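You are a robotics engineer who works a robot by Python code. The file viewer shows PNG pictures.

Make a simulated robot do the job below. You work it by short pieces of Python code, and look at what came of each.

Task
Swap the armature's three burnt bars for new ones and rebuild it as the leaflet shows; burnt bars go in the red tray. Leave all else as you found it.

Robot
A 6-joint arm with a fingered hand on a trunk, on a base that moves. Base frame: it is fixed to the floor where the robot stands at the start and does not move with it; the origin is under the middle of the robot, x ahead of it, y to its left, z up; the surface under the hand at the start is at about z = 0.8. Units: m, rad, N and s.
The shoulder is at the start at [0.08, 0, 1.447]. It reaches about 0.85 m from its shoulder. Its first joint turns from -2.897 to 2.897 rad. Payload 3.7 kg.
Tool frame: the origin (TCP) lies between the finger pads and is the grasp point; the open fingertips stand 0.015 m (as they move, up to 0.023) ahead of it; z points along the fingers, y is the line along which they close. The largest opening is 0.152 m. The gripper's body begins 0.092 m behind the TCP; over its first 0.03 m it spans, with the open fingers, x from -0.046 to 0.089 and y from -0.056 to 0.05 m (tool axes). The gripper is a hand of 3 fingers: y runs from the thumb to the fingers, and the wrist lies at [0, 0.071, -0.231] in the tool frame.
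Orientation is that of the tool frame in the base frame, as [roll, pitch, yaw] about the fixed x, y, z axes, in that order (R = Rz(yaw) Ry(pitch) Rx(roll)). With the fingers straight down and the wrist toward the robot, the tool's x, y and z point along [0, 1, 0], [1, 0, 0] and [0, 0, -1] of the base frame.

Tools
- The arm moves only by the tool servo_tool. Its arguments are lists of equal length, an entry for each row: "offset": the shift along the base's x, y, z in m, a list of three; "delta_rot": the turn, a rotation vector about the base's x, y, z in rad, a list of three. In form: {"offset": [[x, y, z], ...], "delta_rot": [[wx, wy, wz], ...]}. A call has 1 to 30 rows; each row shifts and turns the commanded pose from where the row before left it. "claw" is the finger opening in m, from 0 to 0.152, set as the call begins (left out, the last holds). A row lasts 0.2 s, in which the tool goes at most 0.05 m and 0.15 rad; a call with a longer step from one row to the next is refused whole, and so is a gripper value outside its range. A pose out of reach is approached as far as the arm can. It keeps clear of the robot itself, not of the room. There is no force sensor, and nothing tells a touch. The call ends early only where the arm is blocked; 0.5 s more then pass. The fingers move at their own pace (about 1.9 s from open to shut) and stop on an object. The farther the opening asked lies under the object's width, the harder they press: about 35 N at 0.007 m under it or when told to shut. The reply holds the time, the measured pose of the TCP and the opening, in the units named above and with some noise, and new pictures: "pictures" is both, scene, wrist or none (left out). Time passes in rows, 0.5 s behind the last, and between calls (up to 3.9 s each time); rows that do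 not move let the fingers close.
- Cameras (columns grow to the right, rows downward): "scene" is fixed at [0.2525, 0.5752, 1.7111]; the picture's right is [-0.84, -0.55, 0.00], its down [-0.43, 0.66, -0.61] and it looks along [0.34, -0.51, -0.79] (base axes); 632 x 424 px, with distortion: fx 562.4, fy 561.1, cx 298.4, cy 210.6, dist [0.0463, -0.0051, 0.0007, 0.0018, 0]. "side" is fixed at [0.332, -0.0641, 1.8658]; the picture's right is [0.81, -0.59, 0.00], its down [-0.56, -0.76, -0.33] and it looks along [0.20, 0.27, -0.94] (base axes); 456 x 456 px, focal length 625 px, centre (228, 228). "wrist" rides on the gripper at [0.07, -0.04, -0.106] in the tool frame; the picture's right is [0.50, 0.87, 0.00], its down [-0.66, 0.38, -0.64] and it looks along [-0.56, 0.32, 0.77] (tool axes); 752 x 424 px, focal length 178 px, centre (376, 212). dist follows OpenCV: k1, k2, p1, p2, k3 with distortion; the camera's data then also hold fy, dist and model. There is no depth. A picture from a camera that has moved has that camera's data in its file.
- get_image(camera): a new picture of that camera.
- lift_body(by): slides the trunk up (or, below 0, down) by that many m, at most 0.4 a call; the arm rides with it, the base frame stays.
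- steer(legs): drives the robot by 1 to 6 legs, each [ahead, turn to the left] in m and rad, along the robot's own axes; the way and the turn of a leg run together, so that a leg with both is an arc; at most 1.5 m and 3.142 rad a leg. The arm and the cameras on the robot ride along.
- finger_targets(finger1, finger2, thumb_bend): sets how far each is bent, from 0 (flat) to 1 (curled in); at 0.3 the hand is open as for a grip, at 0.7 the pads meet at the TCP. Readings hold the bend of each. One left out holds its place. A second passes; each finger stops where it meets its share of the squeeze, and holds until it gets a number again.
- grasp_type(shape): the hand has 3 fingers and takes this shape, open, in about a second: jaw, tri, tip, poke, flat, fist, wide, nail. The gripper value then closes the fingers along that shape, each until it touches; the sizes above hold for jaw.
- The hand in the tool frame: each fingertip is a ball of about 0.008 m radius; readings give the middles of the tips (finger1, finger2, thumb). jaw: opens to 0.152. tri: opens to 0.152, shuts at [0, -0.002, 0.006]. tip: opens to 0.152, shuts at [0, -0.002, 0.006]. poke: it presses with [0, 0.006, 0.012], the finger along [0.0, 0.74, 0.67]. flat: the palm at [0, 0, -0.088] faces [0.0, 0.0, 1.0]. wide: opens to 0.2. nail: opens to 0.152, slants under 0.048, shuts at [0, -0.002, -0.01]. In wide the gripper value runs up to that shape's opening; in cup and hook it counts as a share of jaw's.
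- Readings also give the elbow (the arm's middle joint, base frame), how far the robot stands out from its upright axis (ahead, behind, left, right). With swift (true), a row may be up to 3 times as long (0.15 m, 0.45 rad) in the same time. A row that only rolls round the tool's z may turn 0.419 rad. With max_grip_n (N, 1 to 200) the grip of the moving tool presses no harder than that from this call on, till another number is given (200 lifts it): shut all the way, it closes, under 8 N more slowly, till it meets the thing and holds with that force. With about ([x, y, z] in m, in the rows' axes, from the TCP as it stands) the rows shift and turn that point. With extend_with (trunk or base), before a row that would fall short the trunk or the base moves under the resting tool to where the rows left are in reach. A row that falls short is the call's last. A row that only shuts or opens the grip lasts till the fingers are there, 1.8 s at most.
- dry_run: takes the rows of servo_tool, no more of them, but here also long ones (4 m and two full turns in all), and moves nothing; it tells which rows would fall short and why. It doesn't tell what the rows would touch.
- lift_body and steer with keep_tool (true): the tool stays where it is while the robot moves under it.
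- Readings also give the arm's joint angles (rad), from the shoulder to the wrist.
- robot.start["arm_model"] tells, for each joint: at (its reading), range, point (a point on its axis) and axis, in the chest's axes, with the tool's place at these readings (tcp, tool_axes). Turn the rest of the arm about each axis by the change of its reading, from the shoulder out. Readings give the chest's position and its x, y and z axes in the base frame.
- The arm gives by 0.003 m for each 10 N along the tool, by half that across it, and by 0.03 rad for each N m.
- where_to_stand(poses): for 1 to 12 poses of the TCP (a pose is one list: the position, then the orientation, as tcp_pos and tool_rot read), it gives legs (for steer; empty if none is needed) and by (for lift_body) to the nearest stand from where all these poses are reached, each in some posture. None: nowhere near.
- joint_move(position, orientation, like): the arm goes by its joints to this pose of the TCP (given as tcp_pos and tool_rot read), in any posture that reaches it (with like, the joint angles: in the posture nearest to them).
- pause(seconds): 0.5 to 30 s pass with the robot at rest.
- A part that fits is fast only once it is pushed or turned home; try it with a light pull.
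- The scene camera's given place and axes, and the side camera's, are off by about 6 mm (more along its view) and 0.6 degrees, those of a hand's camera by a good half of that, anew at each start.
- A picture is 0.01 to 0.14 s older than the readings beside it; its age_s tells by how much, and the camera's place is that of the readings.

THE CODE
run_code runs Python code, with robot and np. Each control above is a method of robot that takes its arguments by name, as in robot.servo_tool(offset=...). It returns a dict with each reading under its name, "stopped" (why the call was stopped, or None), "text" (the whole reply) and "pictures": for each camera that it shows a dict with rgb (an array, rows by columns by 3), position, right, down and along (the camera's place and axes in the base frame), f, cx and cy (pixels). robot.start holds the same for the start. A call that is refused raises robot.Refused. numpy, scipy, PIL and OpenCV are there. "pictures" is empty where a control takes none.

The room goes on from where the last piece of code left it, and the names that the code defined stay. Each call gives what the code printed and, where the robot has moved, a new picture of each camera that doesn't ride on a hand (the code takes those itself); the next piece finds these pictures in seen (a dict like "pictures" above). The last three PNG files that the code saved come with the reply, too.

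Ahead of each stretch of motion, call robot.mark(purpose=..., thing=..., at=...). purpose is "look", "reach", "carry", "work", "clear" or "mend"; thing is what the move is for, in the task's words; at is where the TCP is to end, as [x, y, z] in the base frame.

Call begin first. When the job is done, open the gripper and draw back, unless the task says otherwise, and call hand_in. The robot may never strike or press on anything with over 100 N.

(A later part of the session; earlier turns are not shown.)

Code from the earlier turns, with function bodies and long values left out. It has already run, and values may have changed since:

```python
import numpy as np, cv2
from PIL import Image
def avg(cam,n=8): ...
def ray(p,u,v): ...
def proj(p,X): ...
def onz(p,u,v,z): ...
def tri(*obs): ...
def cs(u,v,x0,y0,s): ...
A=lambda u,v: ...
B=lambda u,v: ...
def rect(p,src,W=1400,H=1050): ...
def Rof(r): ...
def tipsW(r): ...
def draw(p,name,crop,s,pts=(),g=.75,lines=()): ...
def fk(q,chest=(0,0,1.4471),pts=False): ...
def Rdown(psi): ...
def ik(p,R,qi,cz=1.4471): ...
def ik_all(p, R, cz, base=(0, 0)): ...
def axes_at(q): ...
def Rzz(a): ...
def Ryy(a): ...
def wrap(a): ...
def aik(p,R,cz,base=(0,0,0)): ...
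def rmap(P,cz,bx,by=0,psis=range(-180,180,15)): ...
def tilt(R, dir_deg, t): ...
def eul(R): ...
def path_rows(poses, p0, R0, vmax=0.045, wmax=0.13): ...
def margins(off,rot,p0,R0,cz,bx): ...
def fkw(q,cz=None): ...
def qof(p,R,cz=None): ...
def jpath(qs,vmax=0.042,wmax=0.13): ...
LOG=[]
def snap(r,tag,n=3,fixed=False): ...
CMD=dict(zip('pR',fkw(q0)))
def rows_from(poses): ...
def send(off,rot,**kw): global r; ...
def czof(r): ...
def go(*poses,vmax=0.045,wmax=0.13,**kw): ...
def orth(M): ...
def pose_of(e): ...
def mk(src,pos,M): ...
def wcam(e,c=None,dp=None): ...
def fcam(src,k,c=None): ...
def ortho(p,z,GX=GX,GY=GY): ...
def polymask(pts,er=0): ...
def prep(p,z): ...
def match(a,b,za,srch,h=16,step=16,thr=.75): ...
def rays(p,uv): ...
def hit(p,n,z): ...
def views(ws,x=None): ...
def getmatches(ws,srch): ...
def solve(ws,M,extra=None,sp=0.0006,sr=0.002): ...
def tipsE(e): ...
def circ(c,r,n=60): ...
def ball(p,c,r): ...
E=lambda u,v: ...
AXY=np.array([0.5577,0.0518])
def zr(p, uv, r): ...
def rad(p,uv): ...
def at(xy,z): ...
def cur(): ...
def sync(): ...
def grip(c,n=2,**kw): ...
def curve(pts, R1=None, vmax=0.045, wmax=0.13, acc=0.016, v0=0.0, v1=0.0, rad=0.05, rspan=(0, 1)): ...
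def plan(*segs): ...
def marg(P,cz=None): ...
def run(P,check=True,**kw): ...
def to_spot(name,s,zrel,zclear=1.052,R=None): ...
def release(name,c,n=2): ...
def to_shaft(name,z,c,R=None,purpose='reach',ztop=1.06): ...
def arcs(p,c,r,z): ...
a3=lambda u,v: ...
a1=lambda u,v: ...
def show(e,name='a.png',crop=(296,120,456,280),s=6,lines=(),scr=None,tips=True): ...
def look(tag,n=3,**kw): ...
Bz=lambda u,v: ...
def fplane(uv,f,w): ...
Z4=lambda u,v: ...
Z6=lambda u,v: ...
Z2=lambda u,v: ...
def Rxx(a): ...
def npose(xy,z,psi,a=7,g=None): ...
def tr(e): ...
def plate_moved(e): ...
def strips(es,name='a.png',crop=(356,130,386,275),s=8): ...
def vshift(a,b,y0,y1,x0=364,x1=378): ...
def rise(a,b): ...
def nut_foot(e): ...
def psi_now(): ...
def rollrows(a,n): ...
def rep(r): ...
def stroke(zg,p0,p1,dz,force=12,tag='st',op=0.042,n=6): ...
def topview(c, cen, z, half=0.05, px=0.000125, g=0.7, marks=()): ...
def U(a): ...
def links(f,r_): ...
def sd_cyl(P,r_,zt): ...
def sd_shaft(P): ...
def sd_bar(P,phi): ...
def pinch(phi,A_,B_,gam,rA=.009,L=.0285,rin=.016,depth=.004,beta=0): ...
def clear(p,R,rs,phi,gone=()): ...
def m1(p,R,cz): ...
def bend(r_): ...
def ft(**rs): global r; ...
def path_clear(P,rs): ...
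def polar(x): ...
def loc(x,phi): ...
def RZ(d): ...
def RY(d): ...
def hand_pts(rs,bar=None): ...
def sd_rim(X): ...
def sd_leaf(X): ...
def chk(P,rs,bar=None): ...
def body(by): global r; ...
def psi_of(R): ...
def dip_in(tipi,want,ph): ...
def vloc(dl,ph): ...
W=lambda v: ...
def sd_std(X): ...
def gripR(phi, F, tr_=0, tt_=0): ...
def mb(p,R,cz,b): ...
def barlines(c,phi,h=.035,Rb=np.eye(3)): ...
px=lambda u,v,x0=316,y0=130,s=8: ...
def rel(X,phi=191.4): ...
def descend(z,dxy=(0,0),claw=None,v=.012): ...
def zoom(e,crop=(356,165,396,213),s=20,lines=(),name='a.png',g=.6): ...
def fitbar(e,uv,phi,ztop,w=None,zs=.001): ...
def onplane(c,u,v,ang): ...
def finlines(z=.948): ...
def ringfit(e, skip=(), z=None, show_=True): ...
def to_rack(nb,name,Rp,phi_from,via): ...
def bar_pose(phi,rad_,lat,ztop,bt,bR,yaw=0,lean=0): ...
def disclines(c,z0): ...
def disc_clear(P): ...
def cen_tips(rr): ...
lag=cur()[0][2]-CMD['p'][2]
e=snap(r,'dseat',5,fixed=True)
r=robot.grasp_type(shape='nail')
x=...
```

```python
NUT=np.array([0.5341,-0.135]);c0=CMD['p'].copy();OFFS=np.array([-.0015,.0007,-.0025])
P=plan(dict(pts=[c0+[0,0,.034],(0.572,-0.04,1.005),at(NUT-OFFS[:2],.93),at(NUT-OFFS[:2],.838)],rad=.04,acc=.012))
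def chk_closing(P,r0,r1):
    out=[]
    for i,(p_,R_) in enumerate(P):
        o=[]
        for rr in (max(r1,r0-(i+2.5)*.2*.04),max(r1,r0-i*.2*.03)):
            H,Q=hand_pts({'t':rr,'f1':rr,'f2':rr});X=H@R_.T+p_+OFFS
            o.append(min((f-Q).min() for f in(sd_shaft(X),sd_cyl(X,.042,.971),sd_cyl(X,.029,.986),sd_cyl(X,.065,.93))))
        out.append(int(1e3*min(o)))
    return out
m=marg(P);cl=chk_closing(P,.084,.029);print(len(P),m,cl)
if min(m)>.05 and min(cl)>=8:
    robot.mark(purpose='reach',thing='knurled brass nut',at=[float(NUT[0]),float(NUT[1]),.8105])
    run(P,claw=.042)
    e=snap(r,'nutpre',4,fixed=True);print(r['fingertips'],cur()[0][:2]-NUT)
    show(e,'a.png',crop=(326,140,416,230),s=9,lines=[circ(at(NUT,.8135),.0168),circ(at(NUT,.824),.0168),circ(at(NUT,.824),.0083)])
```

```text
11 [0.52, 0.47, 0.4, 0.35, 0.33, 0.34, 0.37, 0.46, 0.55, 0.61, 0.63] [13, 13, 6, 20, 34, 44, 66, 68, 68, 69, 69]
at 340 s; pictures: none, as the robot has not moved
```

```python
P=plan(dict(pts=[c0+[0,0,.046],(0.578,-0.04,1.015),at(NUT-OFFS[:2],.93),at(NUT-OFFS[:2],.838)],rad=.04,acc=.012))
m=marg(P);cl=chk_closing(P,.084,.029);print(len(P),m,cl)
if min(m)>.05 and min(cl)>=8:
    robot.mark(purpose='reach',thing='knurled brass nut',at=[float(NUT[0]),float(NUT[1]),.8105])
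    run(P,claw=.042)
    e=snap(r,'nutpre',4,fixed=True);print(r['fingertips'],cur()[0][:2]-NUT)
    show(e,'a.png',crop=(326,140,416,230),s=9,lines=[circ(at(NUT,.8135),.0168),circ(at(NUT,.824),.0168),circ(at(NUT,.824),.0083)])
```

```text
12 [0.52, 0.47, 0.39, 0.34, 0.31, 0.32, 0.34, 0.38, 0.47, 0.56, 0.61, 0.63] [13, 12, 15, 19, 35, 47, 54, 71, 68, 69, 69, 69]
t 342.5 cmd [ 0.5356 -0.1357  0.838 ] read [ 0.5361 -0.1359  0.8363] fk [ 0.5343 -0.1355  0.836 ] dR [0.0011 0.0005 0.0016] open 0.0415 bend [0.64, 0.64, 0.5] cz 1.477
[[0.0251, 0.0138, -0.0096], [-0.0253, 0.0141, -0.0101], [0.0001, -0.0304, -0.0094]] [ 0.0002 -0.0005]
at 343 s; pictures: scene, side, a.png
```

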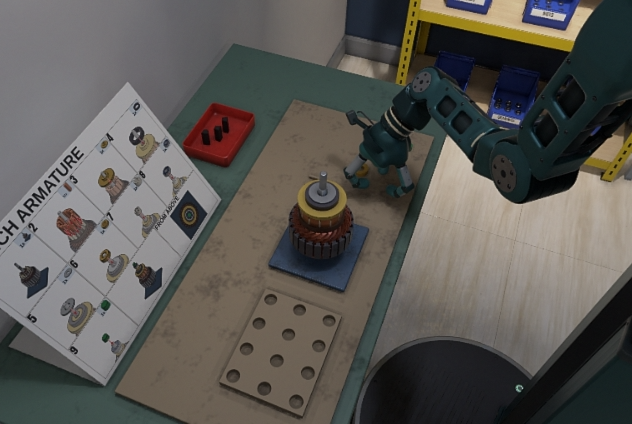

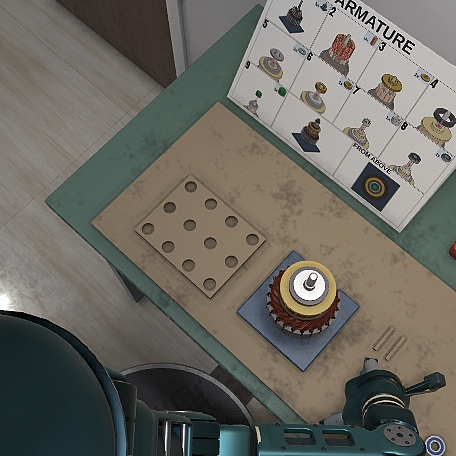

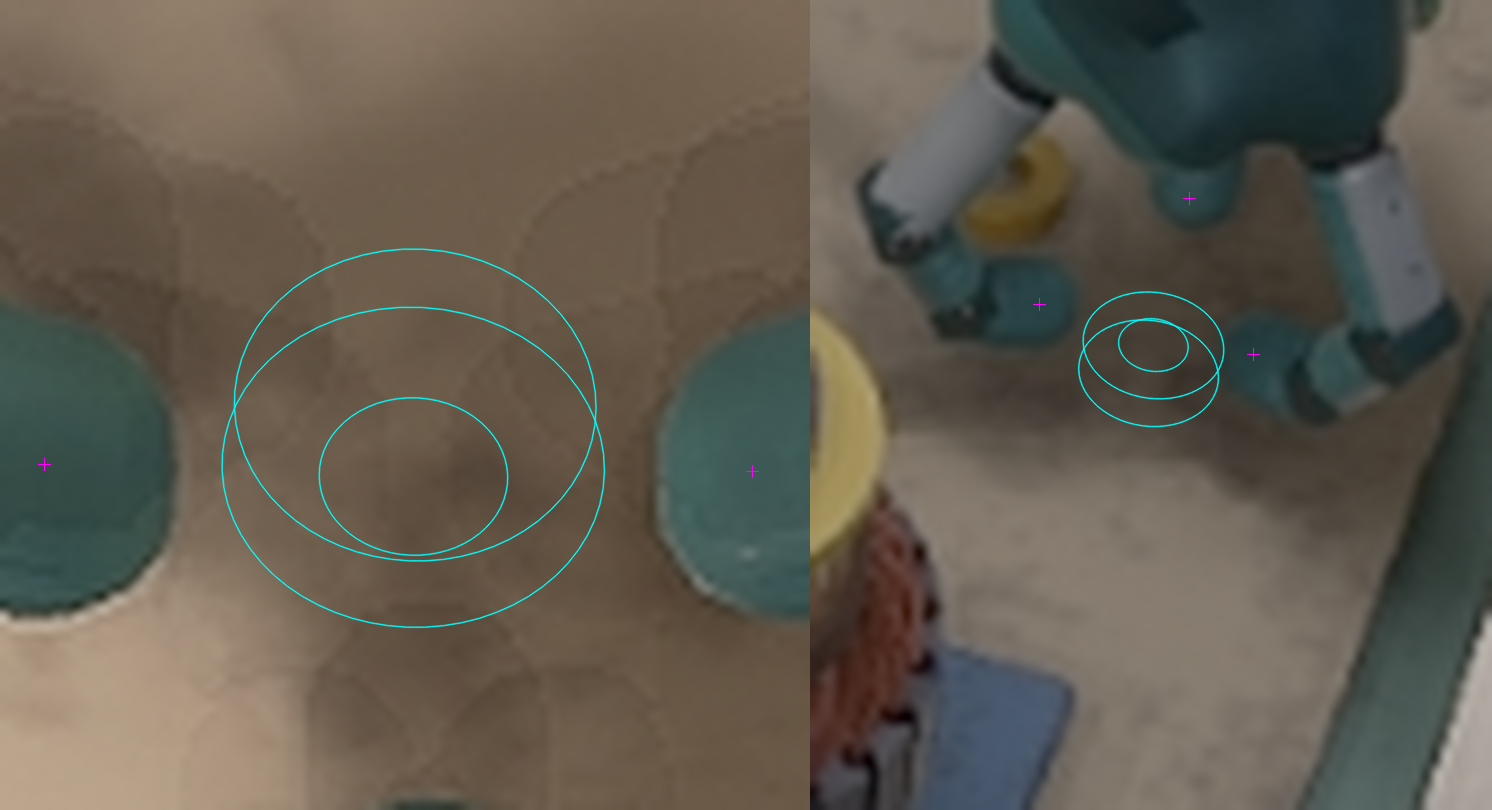

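```python
cw=wcam(e);sc=fcam(e['s'],'s')
_=draw(cw,'a.png',(226,20,606,300),4,[at(NUT,.824),at((0.5955,-0.248),.8235),at((0.5555,-0.2205),.827),at((0.539,-0.279),.8275)])
print(onz(sc,*px(1020-810,185,*(lambda u,v:(u-40,v-35))(*proj(sc,pose_of(e)[0]).astype(int)),810/95),.820))
```

```text
[ 0.5877 -0.1656  0.82  ]
at 343 s; pictures: a.png
```

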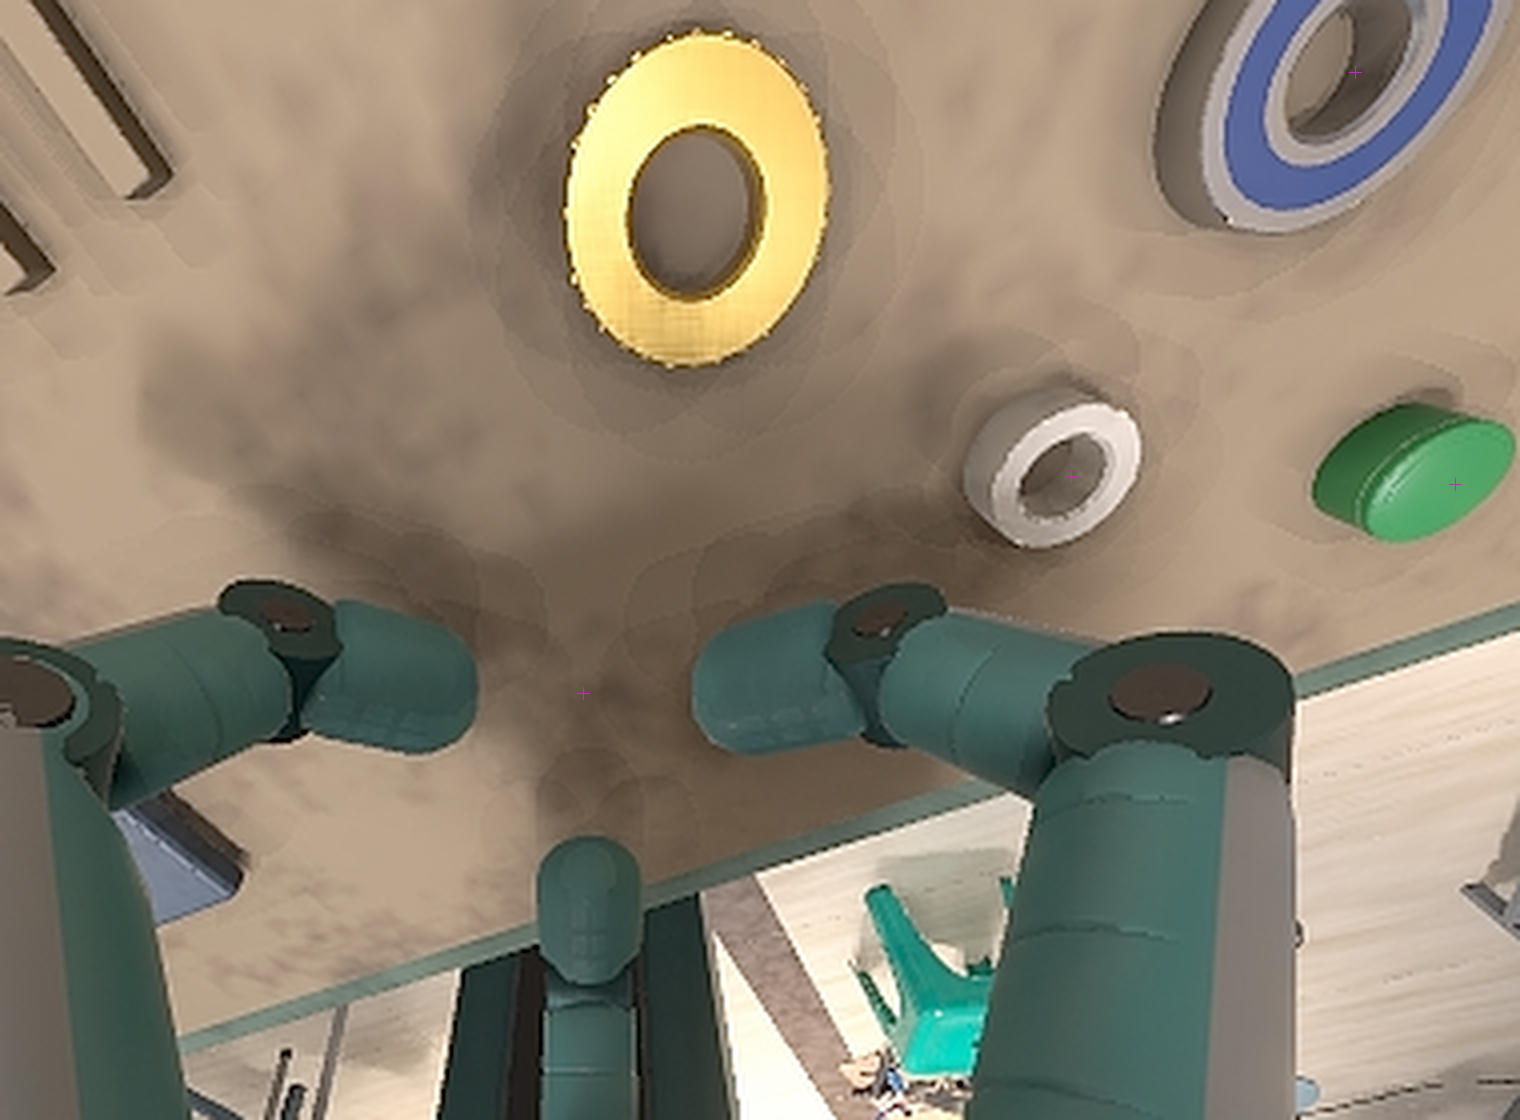

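```python
ims=[]
for t in ('nut_rel','ft1','dat','b2pre'):
    x=[y for y in LOG if y['tag']==t][-1];ims.append(topview(wcam(x),NUT,.824,half=.022,px=.0001,g=.8))
N2=onz(cw,*px(697,212,226,20,4),.824)[:2];print(N2)
ims.append(topview(cw,N2,.824,half=.022,px=.0001,g=1.2))
ims.append(topview(fcam([y for y in LOG if y['tag']=='dover'][0]['d'],'d'),NUT,.824,half=.022,px=.0001,g=1.2))
Image.fromarray(np.vstack([np.hstack(ims[:3]),np.hstack(ims[3:])])).save('a.png')
x=[y for y in LOG if y['tag']=='n3tw'][0]
Image.fromarray(np.hstack([draw(fcam(e['d'],'d'),None,(228,0,456,200),4,[],g=.9),draw(sc,None,(0,130,220,370),800/240,[],g=.7)[:800]])).save('b.png')
```

```text
[ 0.6026 -0.1697]
at 343 s; pictures: a.png, b.png
```

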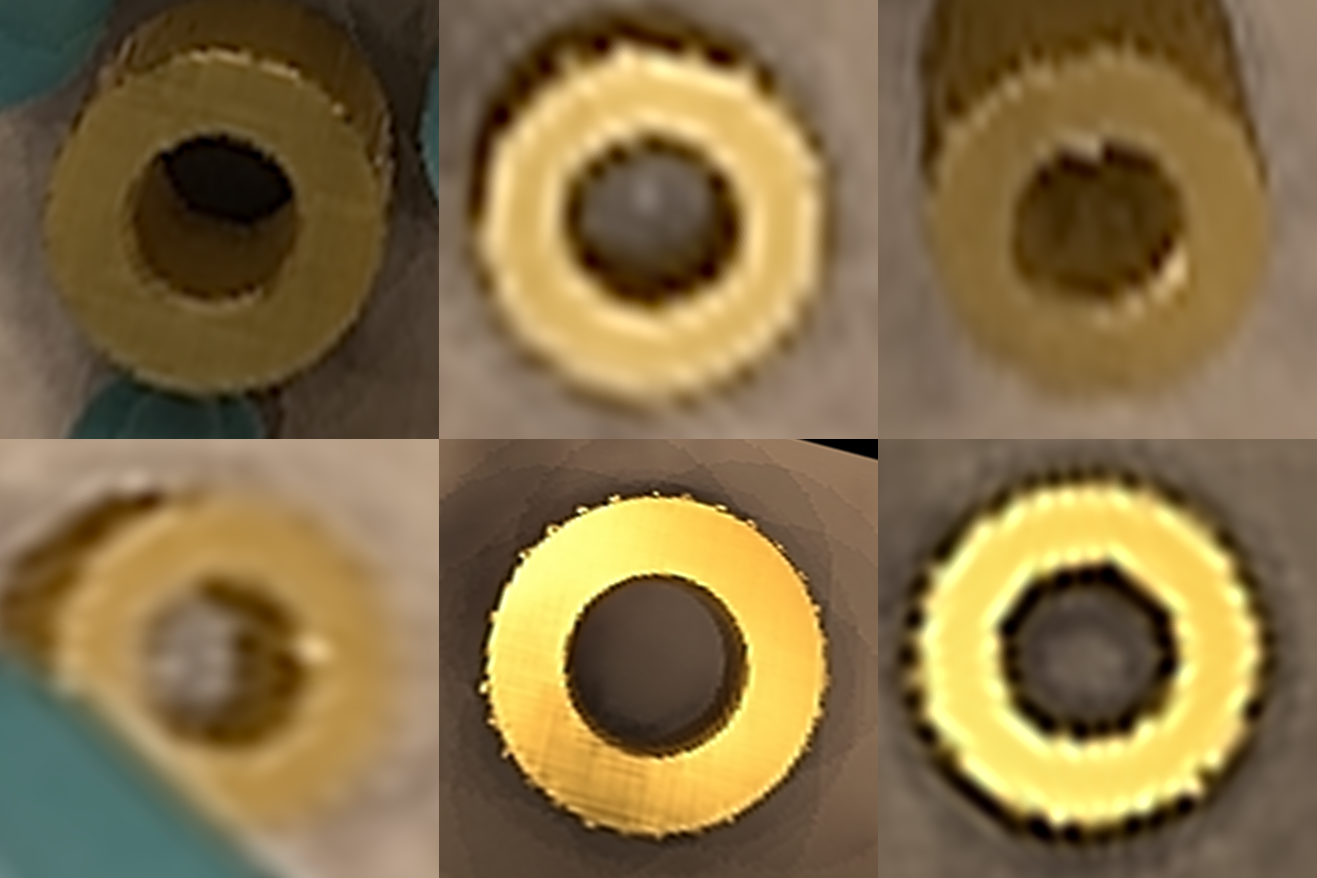

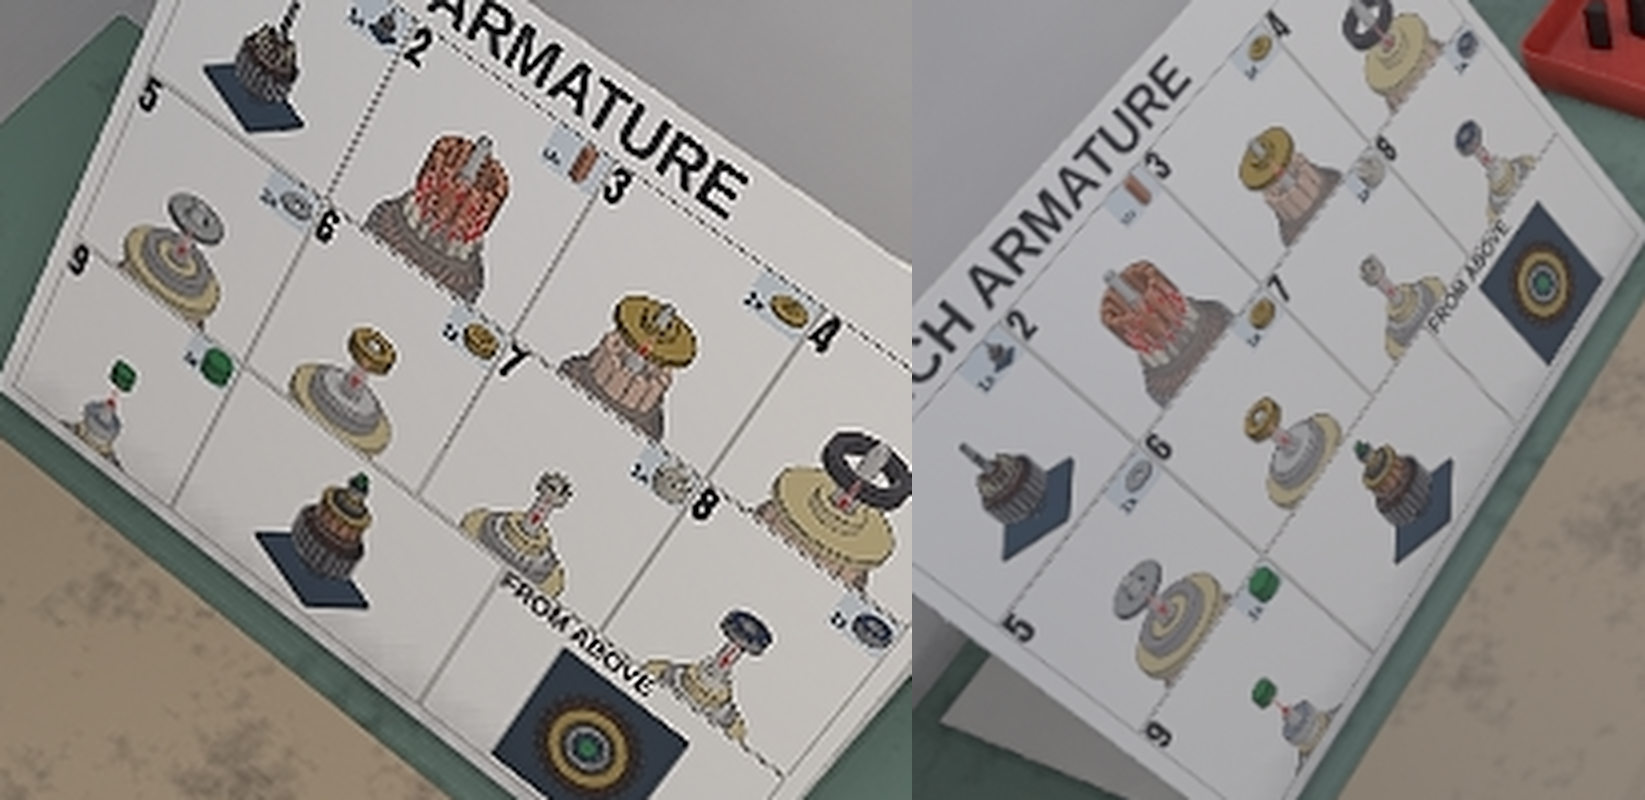

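```python
e=snap(r,'nutpre2',4,fixed=True)
L=[circ(at(N2,.8135),.0168),circ(at(N2,.824),.0168),circ(at(N2,.824),.0088)]
i1=draw(wcam(e),None,(350,15,450,125),7,[],lines=L);i2=draw(fcam(e['s'],'s'),None,(335,145,390,200),14,[],lines=L)
Image.fromarray(np.hstack([i1,i2])).save('a.png')
```

```text
at 343 s; pictures: a.png
```

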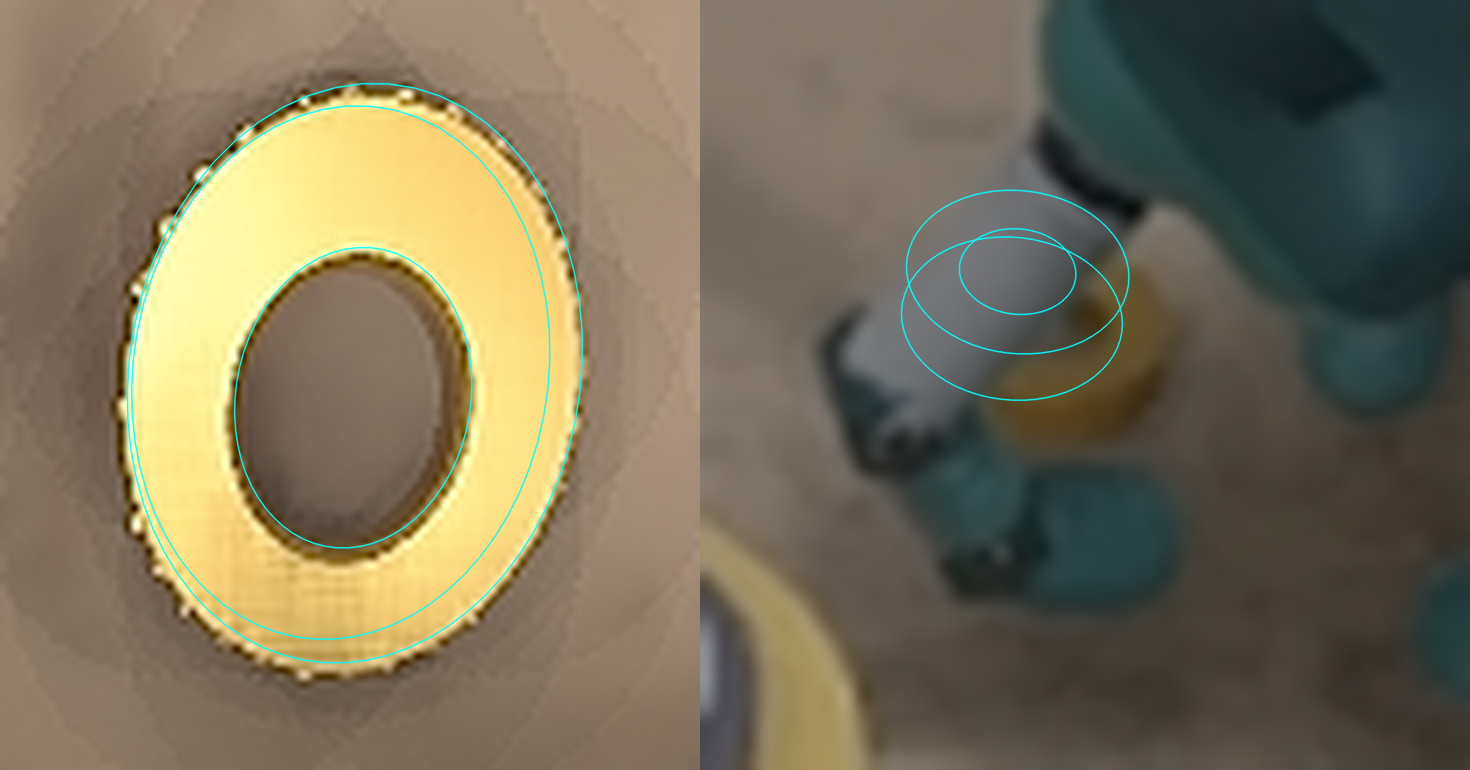

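```python
r=robot.pause(seconds=.5);rep(r)
e=snap(r,'nutpre3',4,fixed=True)
i1=draw(wcam(e),None,(350,15,450,125),7,[],lines=L);i2=draw(fcam(e['s'],'s'),None,(335,145,390,200),14,[],lines=L)
Image.fromarray(np.hstack([i1,i2])).save('a.png')
print({k:v for k,v in e['s'].items() if k not in('rgb','f32')},{k:v for k,v in e['w'].items() if k not in('rgb','f32')})
```

```text
t 343.2 cmd [ 0.5356 -0.1357  0.838 ] read [ 0.5358 -0.1358  0.8365] fk [ 0.534  -0.1358  0.8363] dR [-0.0017  0.0001  0.0018] open 0.0415 bend [0.64, 0.64, 0.51] cz 1.477
{'position': array([0.2525, 0.5752, 1.7111]), 'right': array([-0.8361, -0.5486,  0.    ]), 'down': array([-0.4341,  0.6616, -0.6114]), 'along': array([ 0.3354, -0.5111, -0.7914]), 'f': 562.4, 'cx': 298.4, 'cy': 210.6, 'fy': 561.1, 'dist': array([ 0.0463, -0.0051,  0.0007,  0.0018,  0.    ]), 'model': 'radial', 'age_s': 0.065} {'position': array([ 0.6135, -0.1559,  0.9423]), 'right': array([-0.2577, -0.9662,  0.0002]), 'down': array([-0.7394,  0.1974,  0.6438]), 'along': array([-0.622 ,  0.1657, -0.7653]), 'f': 178.1, 'cx': 376.0, 'cy': 212.0, 'age_s': 0.03}
at 343 s; pictures: scene, side, a.png
```

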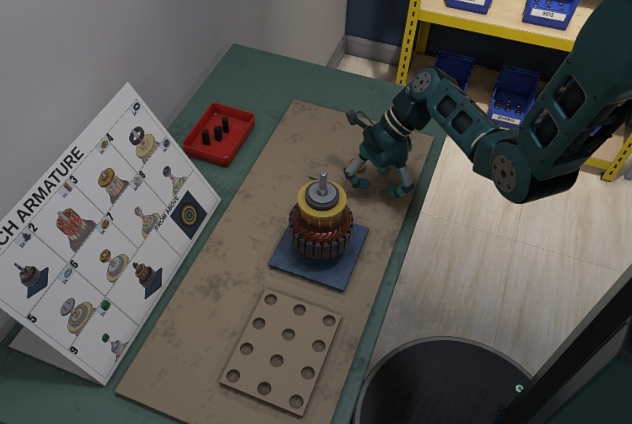

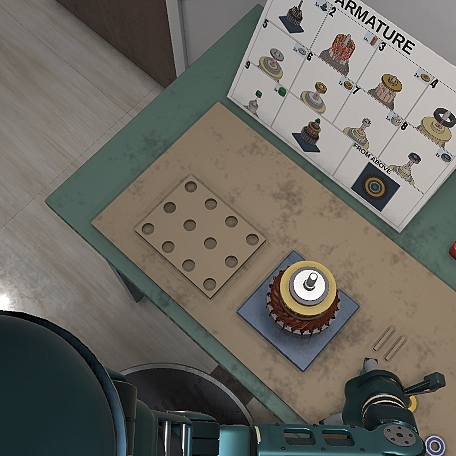

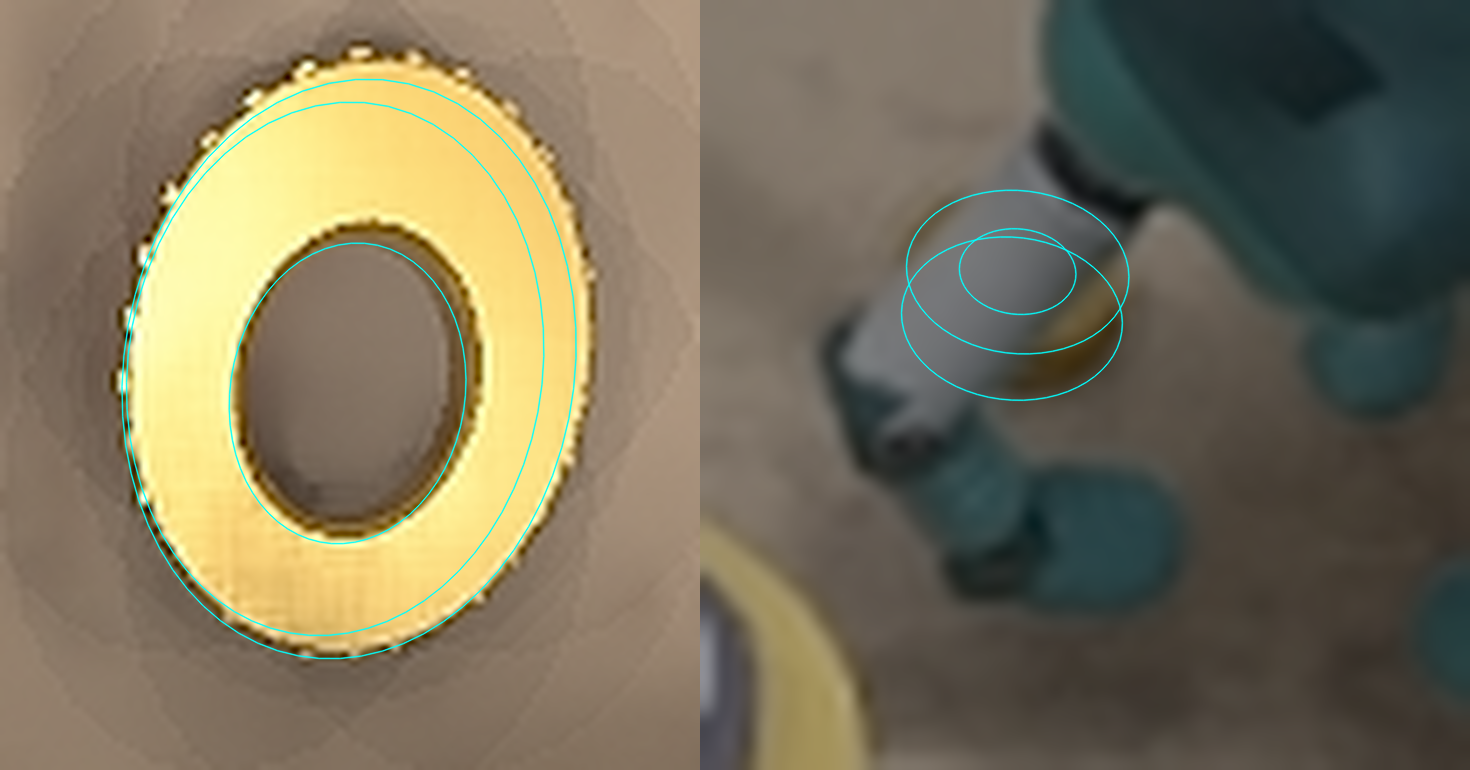

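```python
N2=onz(wcam(e),*px(360,381,350,15,7),.824)[:2];print(N2)
robot.mark(purpose='mend',thing='knurled brass nut, which slid away on the mat',at=[float(N2[0]),float(N2[1]),.8105])
pf,Rf=cur();off=pf-CMD['p']
P=plan(dict(pts=[at(N2-off[:2],.842),at(N2-off[:2],.829)],rad=.012,acc=.01));print(marg(P))
run(P)
e=snap(r,'nutpre4',4,fixed=True);print(r['fingertips'],cur()[0][:2]-N2)
show(e,'a.png',crop=(326,140,416,230),s=9,lines=[circ(at(N2,.8135),.0168),circ(at(N2,.824),.0168),circ(at(N2,.824),.0088)])
```

```text
[ 0.6036 -0.1709]
[0.63, 0.64, 0.67, 0.7, 0.74, 0.73]
t 344.8 cmd [ 0.6052 -0.1708  0.829 ] read [ 0.6045 -0.1701  0.8276] fk [ 0.603  -0.1698  0.8267] dR [0.0006 0.0029 0.001 ] open 0.0415 bend [0.64, 0.64, 0.51] cz 1.477
[[0.0249, 0.0149, -0.0101], [-0.025, 0.0149, -0.0097], [0.0004, -0.0295, -0.0102]] [-0.0006  0.0011]
at 345 s; pictures: scene, side, a.png
```

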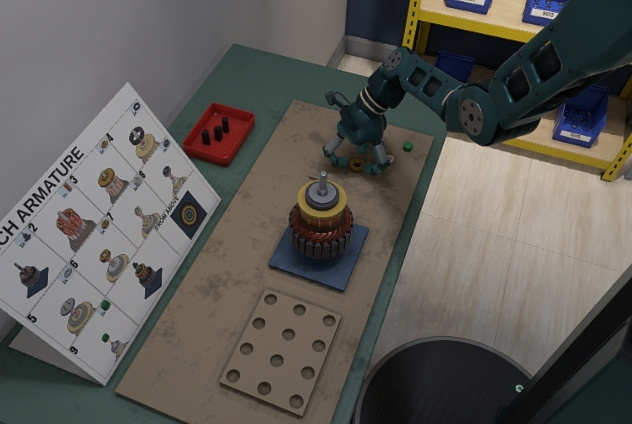

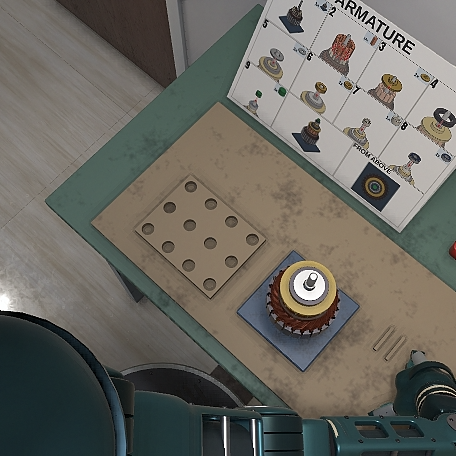

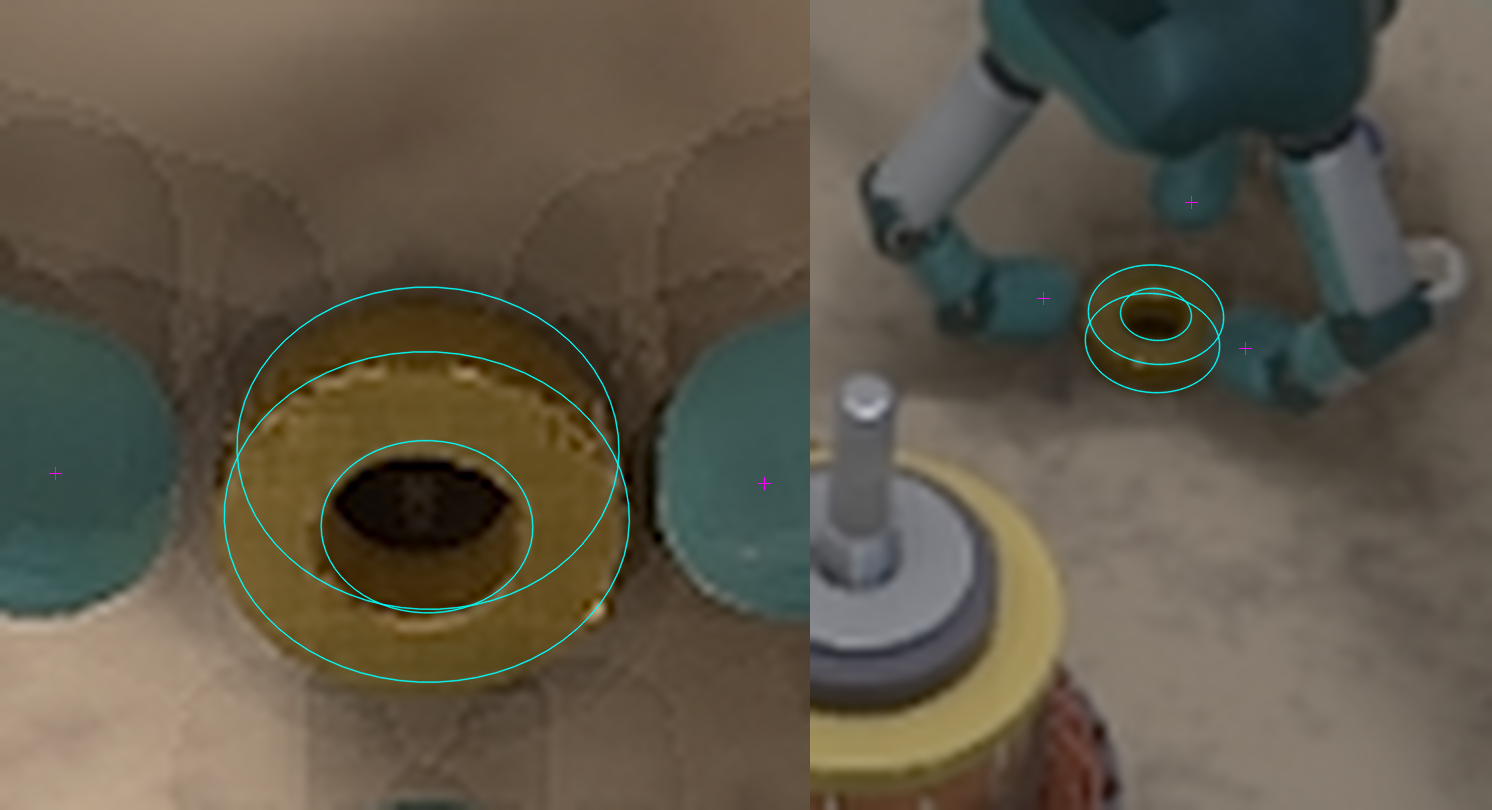

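```python
descend(.8100,(-.0006,-.0002),v=.008)
grip(0.0,2,max_grip_n=10);print(r['fingertips'])
robot.mark(purpose='carry',thing='knurled brass nut',at=[float(AXY[0]),float(AXY[1]),.989])
send([[0,0,.004],[0,0,.008],[0,0,.008]],[[0,0,0]]*3)
e=snap(r,'nutheld',4,fixed=True);print(r['fingertips'])
x=[y for y in LOG if y['tag']=='nut_up'][0]
Image.fromarray(np.hstack([zoom(y,(340,175,405,245),s=13,name=None) for y in(x,e)])).save('a.png')
```

```text
t 345.9 cmd [ 0.6046 -0.171   0.8123] read [ 0.6044 -0.1713  0.8112] fk [ 0.6029 -0.1709  0.8103] dR [0.0001 0.0004 0.    ] open 0.0415 bend [0.64, 0.64, 0.51] cz 1.477
t 347.0 cmd [ 0.6046 -0.171   0.8123] read [ 0.604  -0.1713  0.8108] fk [ 0.6027 -0.1707  0.8103] dR [0.0004 0.0004 0.0028] open 0.03 bend [0.69, 0.68, 0.54] cz 1.477
[[0.0194, 0.0115, -0.0103], [-0.0203, 0.0108, -0.0095], [-0.0002, -0.0229, -0.0113]]
t 348.1 cmd [ 0.6046 -0.171   0.8323] read [ 0.6051 -0.1706  0.8306] fk [ 0.6036 -0.1701  0.8304] dR [-0.      0.0009  0.0025] open 0.0297 bend [0.69, 0.69, 0.54] cz 1.477
[[0.0189, 0.0115, -0.0115], [-0.0185, 0.0115, -0.0099], [-0.0002, -0.0229, -0.0113]]
at 348 s; pictures: scene, side, a.png
```

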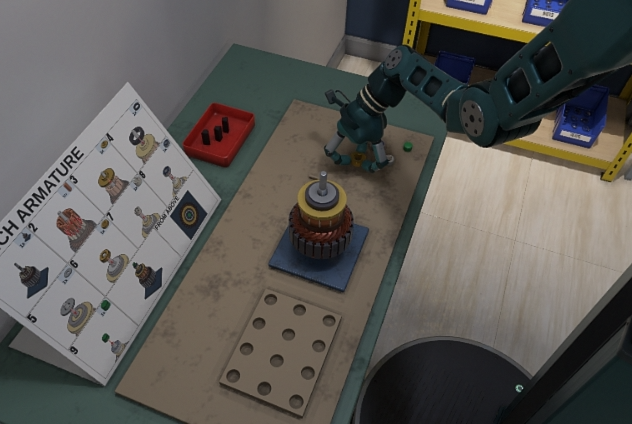

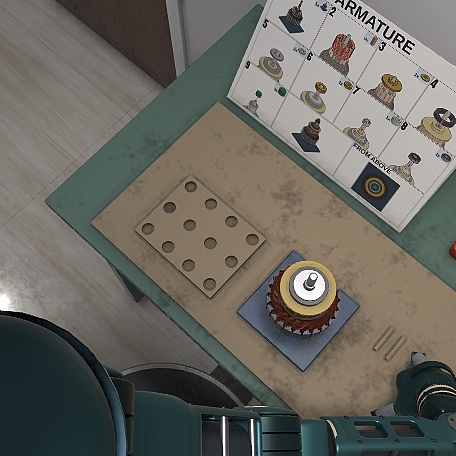

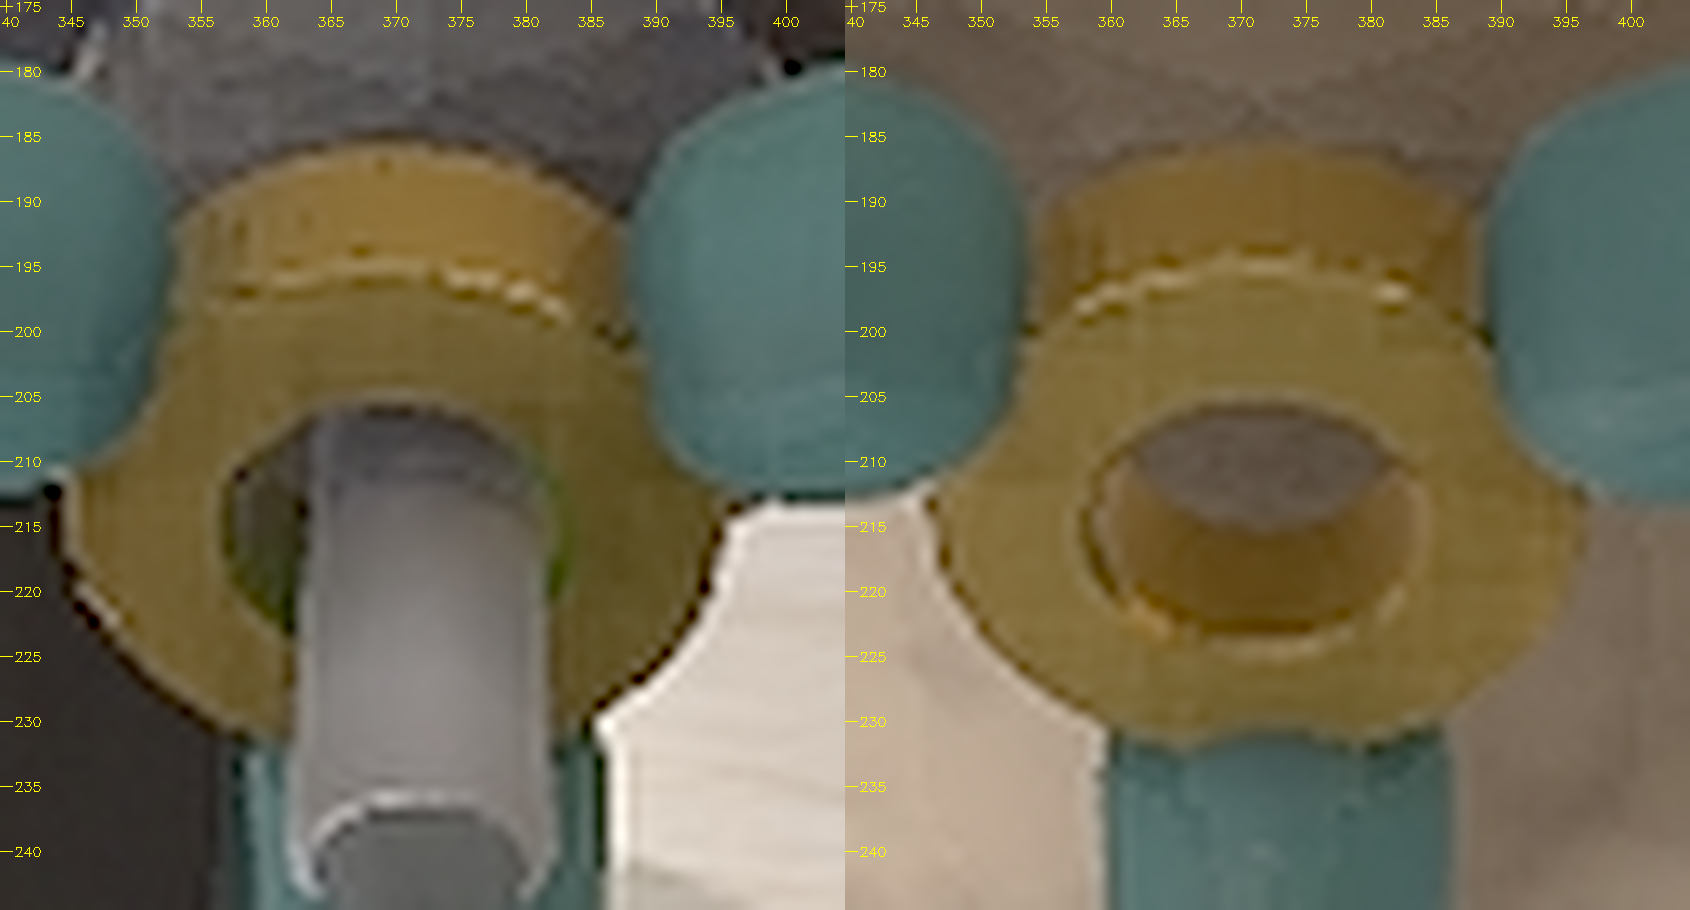

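```python
AXF=np.array([0.5574,0.0526])
def carry_to_shaft(zover,zend,R1=None,cen=(0,0)):
    c0=CMD['p'].copy();a=AXF-np.array(cen)-np.array([-.0016,.0006]);zo=zover+.0025
    P=plan(dict(pts=[at(c0,.95),((c0[0]+a[0])/2,-0.045,zo+.004),at(a,zo+.008),at(a,zend+.0025)],R1=R1,rspan=(.1,.8),rad=.05,acc=.011))
    m=marg(P);print(len(P),m)
    cl=[int(1e3*(np.hypot(*(p_[:2]-AXY))-.075)) if p_[2]<zend else 99 for p_,_ in P];print(cl)
    assert min(m)>.05 and min(cl)>15
    return run(P)
carry_to_shaft(1.047,1.036,Rdown(-122))
e=snap(r,'nutover',4,fixed=True);pf,Rf=cur();print(r['fingertips'],pf[:2]-AXF)
show(e,'a.png',crop=(326,130,416,240),s=8,lines=[circ(at(AXY,1.031),.005),circ(at(AXY,.9955),.0078),circ(at(AXY,.9855),.0228),circ(at(AXY,.970),.0413)],scr=(285,140,360,225))
```

```text
13 [0.72, 0.66, 0.57, 0.45, 0.32, 0.23, 0.16, 0.11, 0.09, 0.12, 0.16, 0.21, 0.23]
[152, 152, 152, 151, 136, 106, 73, 99, 99, 99, 99, 99, 99]
t 351.2 cmd [0.559  0.052  1.0385] read [0.5599 0.051  1.0378] fk [0.5593 0.0508 1.0374] dR [-0.0038 -0.0017  0.0013] open 0.0296 bend [0.69, 0.69, 0.54] cz 1.477
[[0.0189, 0.0115, -0.0115], [-0.0194, 0.0104, -0.0114], [-0.0002, -0.0229, -0.0113]] [ 0.0019 -0.0018]
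at 351 s; pictures: scene, side, a.png
```

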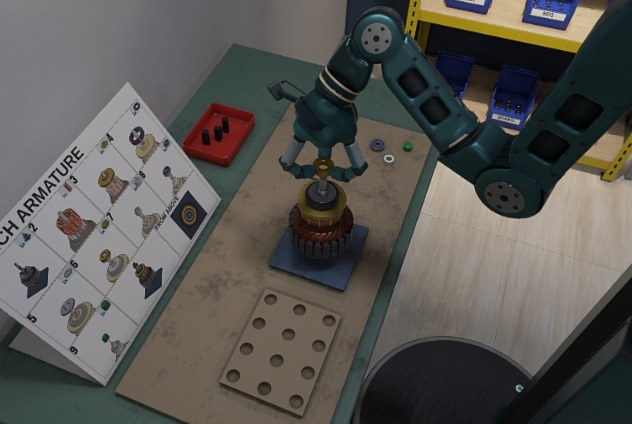

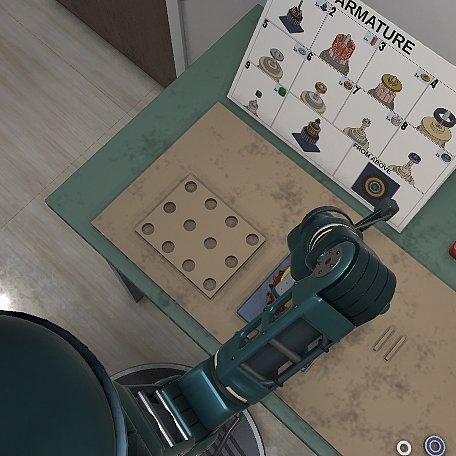

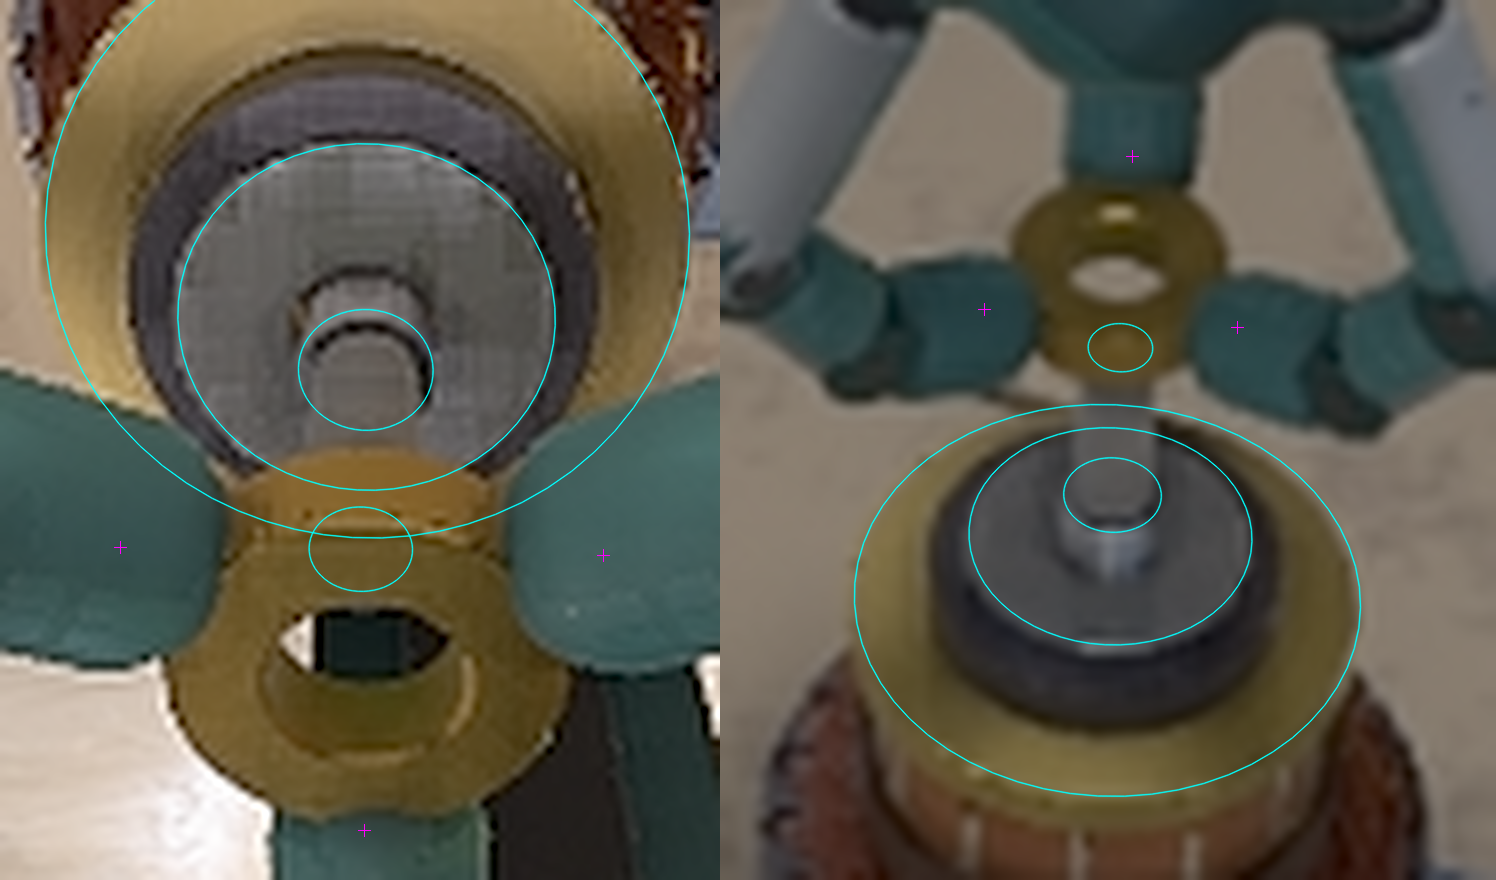

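```python
AXF=np.array([0.5576,0.0522]);pf,Rf=cur();c0=CMD['p'].copy();d=AXF-pf[:2]
P=plan(dict(pts=[c0+np.r_[d,-.003],c0+np.r_[d,.9965-pf[2]]],vmax=.008,acc=.004,rad=.002,R1=Rdown(-90),rspan=(.3,1)))
print(len(P),marg(P));run(P)
e=snap(r,'nutth',4,fixed=True);pf,Rf=cur();print(r['fingertips'],pf[:2]-AXF,pf-CMD['p'],nut_foot(e))
show(e,'a.png',crop=(326,150,416,260),s=8,lines=[circ(at(AXY,1.031),.005),circ(at(AXY,.9855),.0228),circ(at(AXY,.970),.0413)],scr=(285,150,360,235))
```

```text
8 [0.24, 0.25, 0.25, 0.21, 0.16, 0.11, 0.07, 0.05]
t 353.3 cmd [0.5573 0.0534 0.9976] read [0.5566 0.0531 0.9975] fk [0.5557 0.054  0.9969] dR [ 0.001  -0.0035  0.0009] open 0.0293 bend [0.69, 0.69, 0.54] cz 1.477
[[0.0189, 0.0115, -0.0115], [-0.0194, 0.0104, -0.0114], [-0.0002, -0.0229, -0.0113]] [-0.0019  0.0018] [-0.0015  0.0005 -0.0006] 1.0017648066782023
at 353 s; pictures: scene, side, a.png
```

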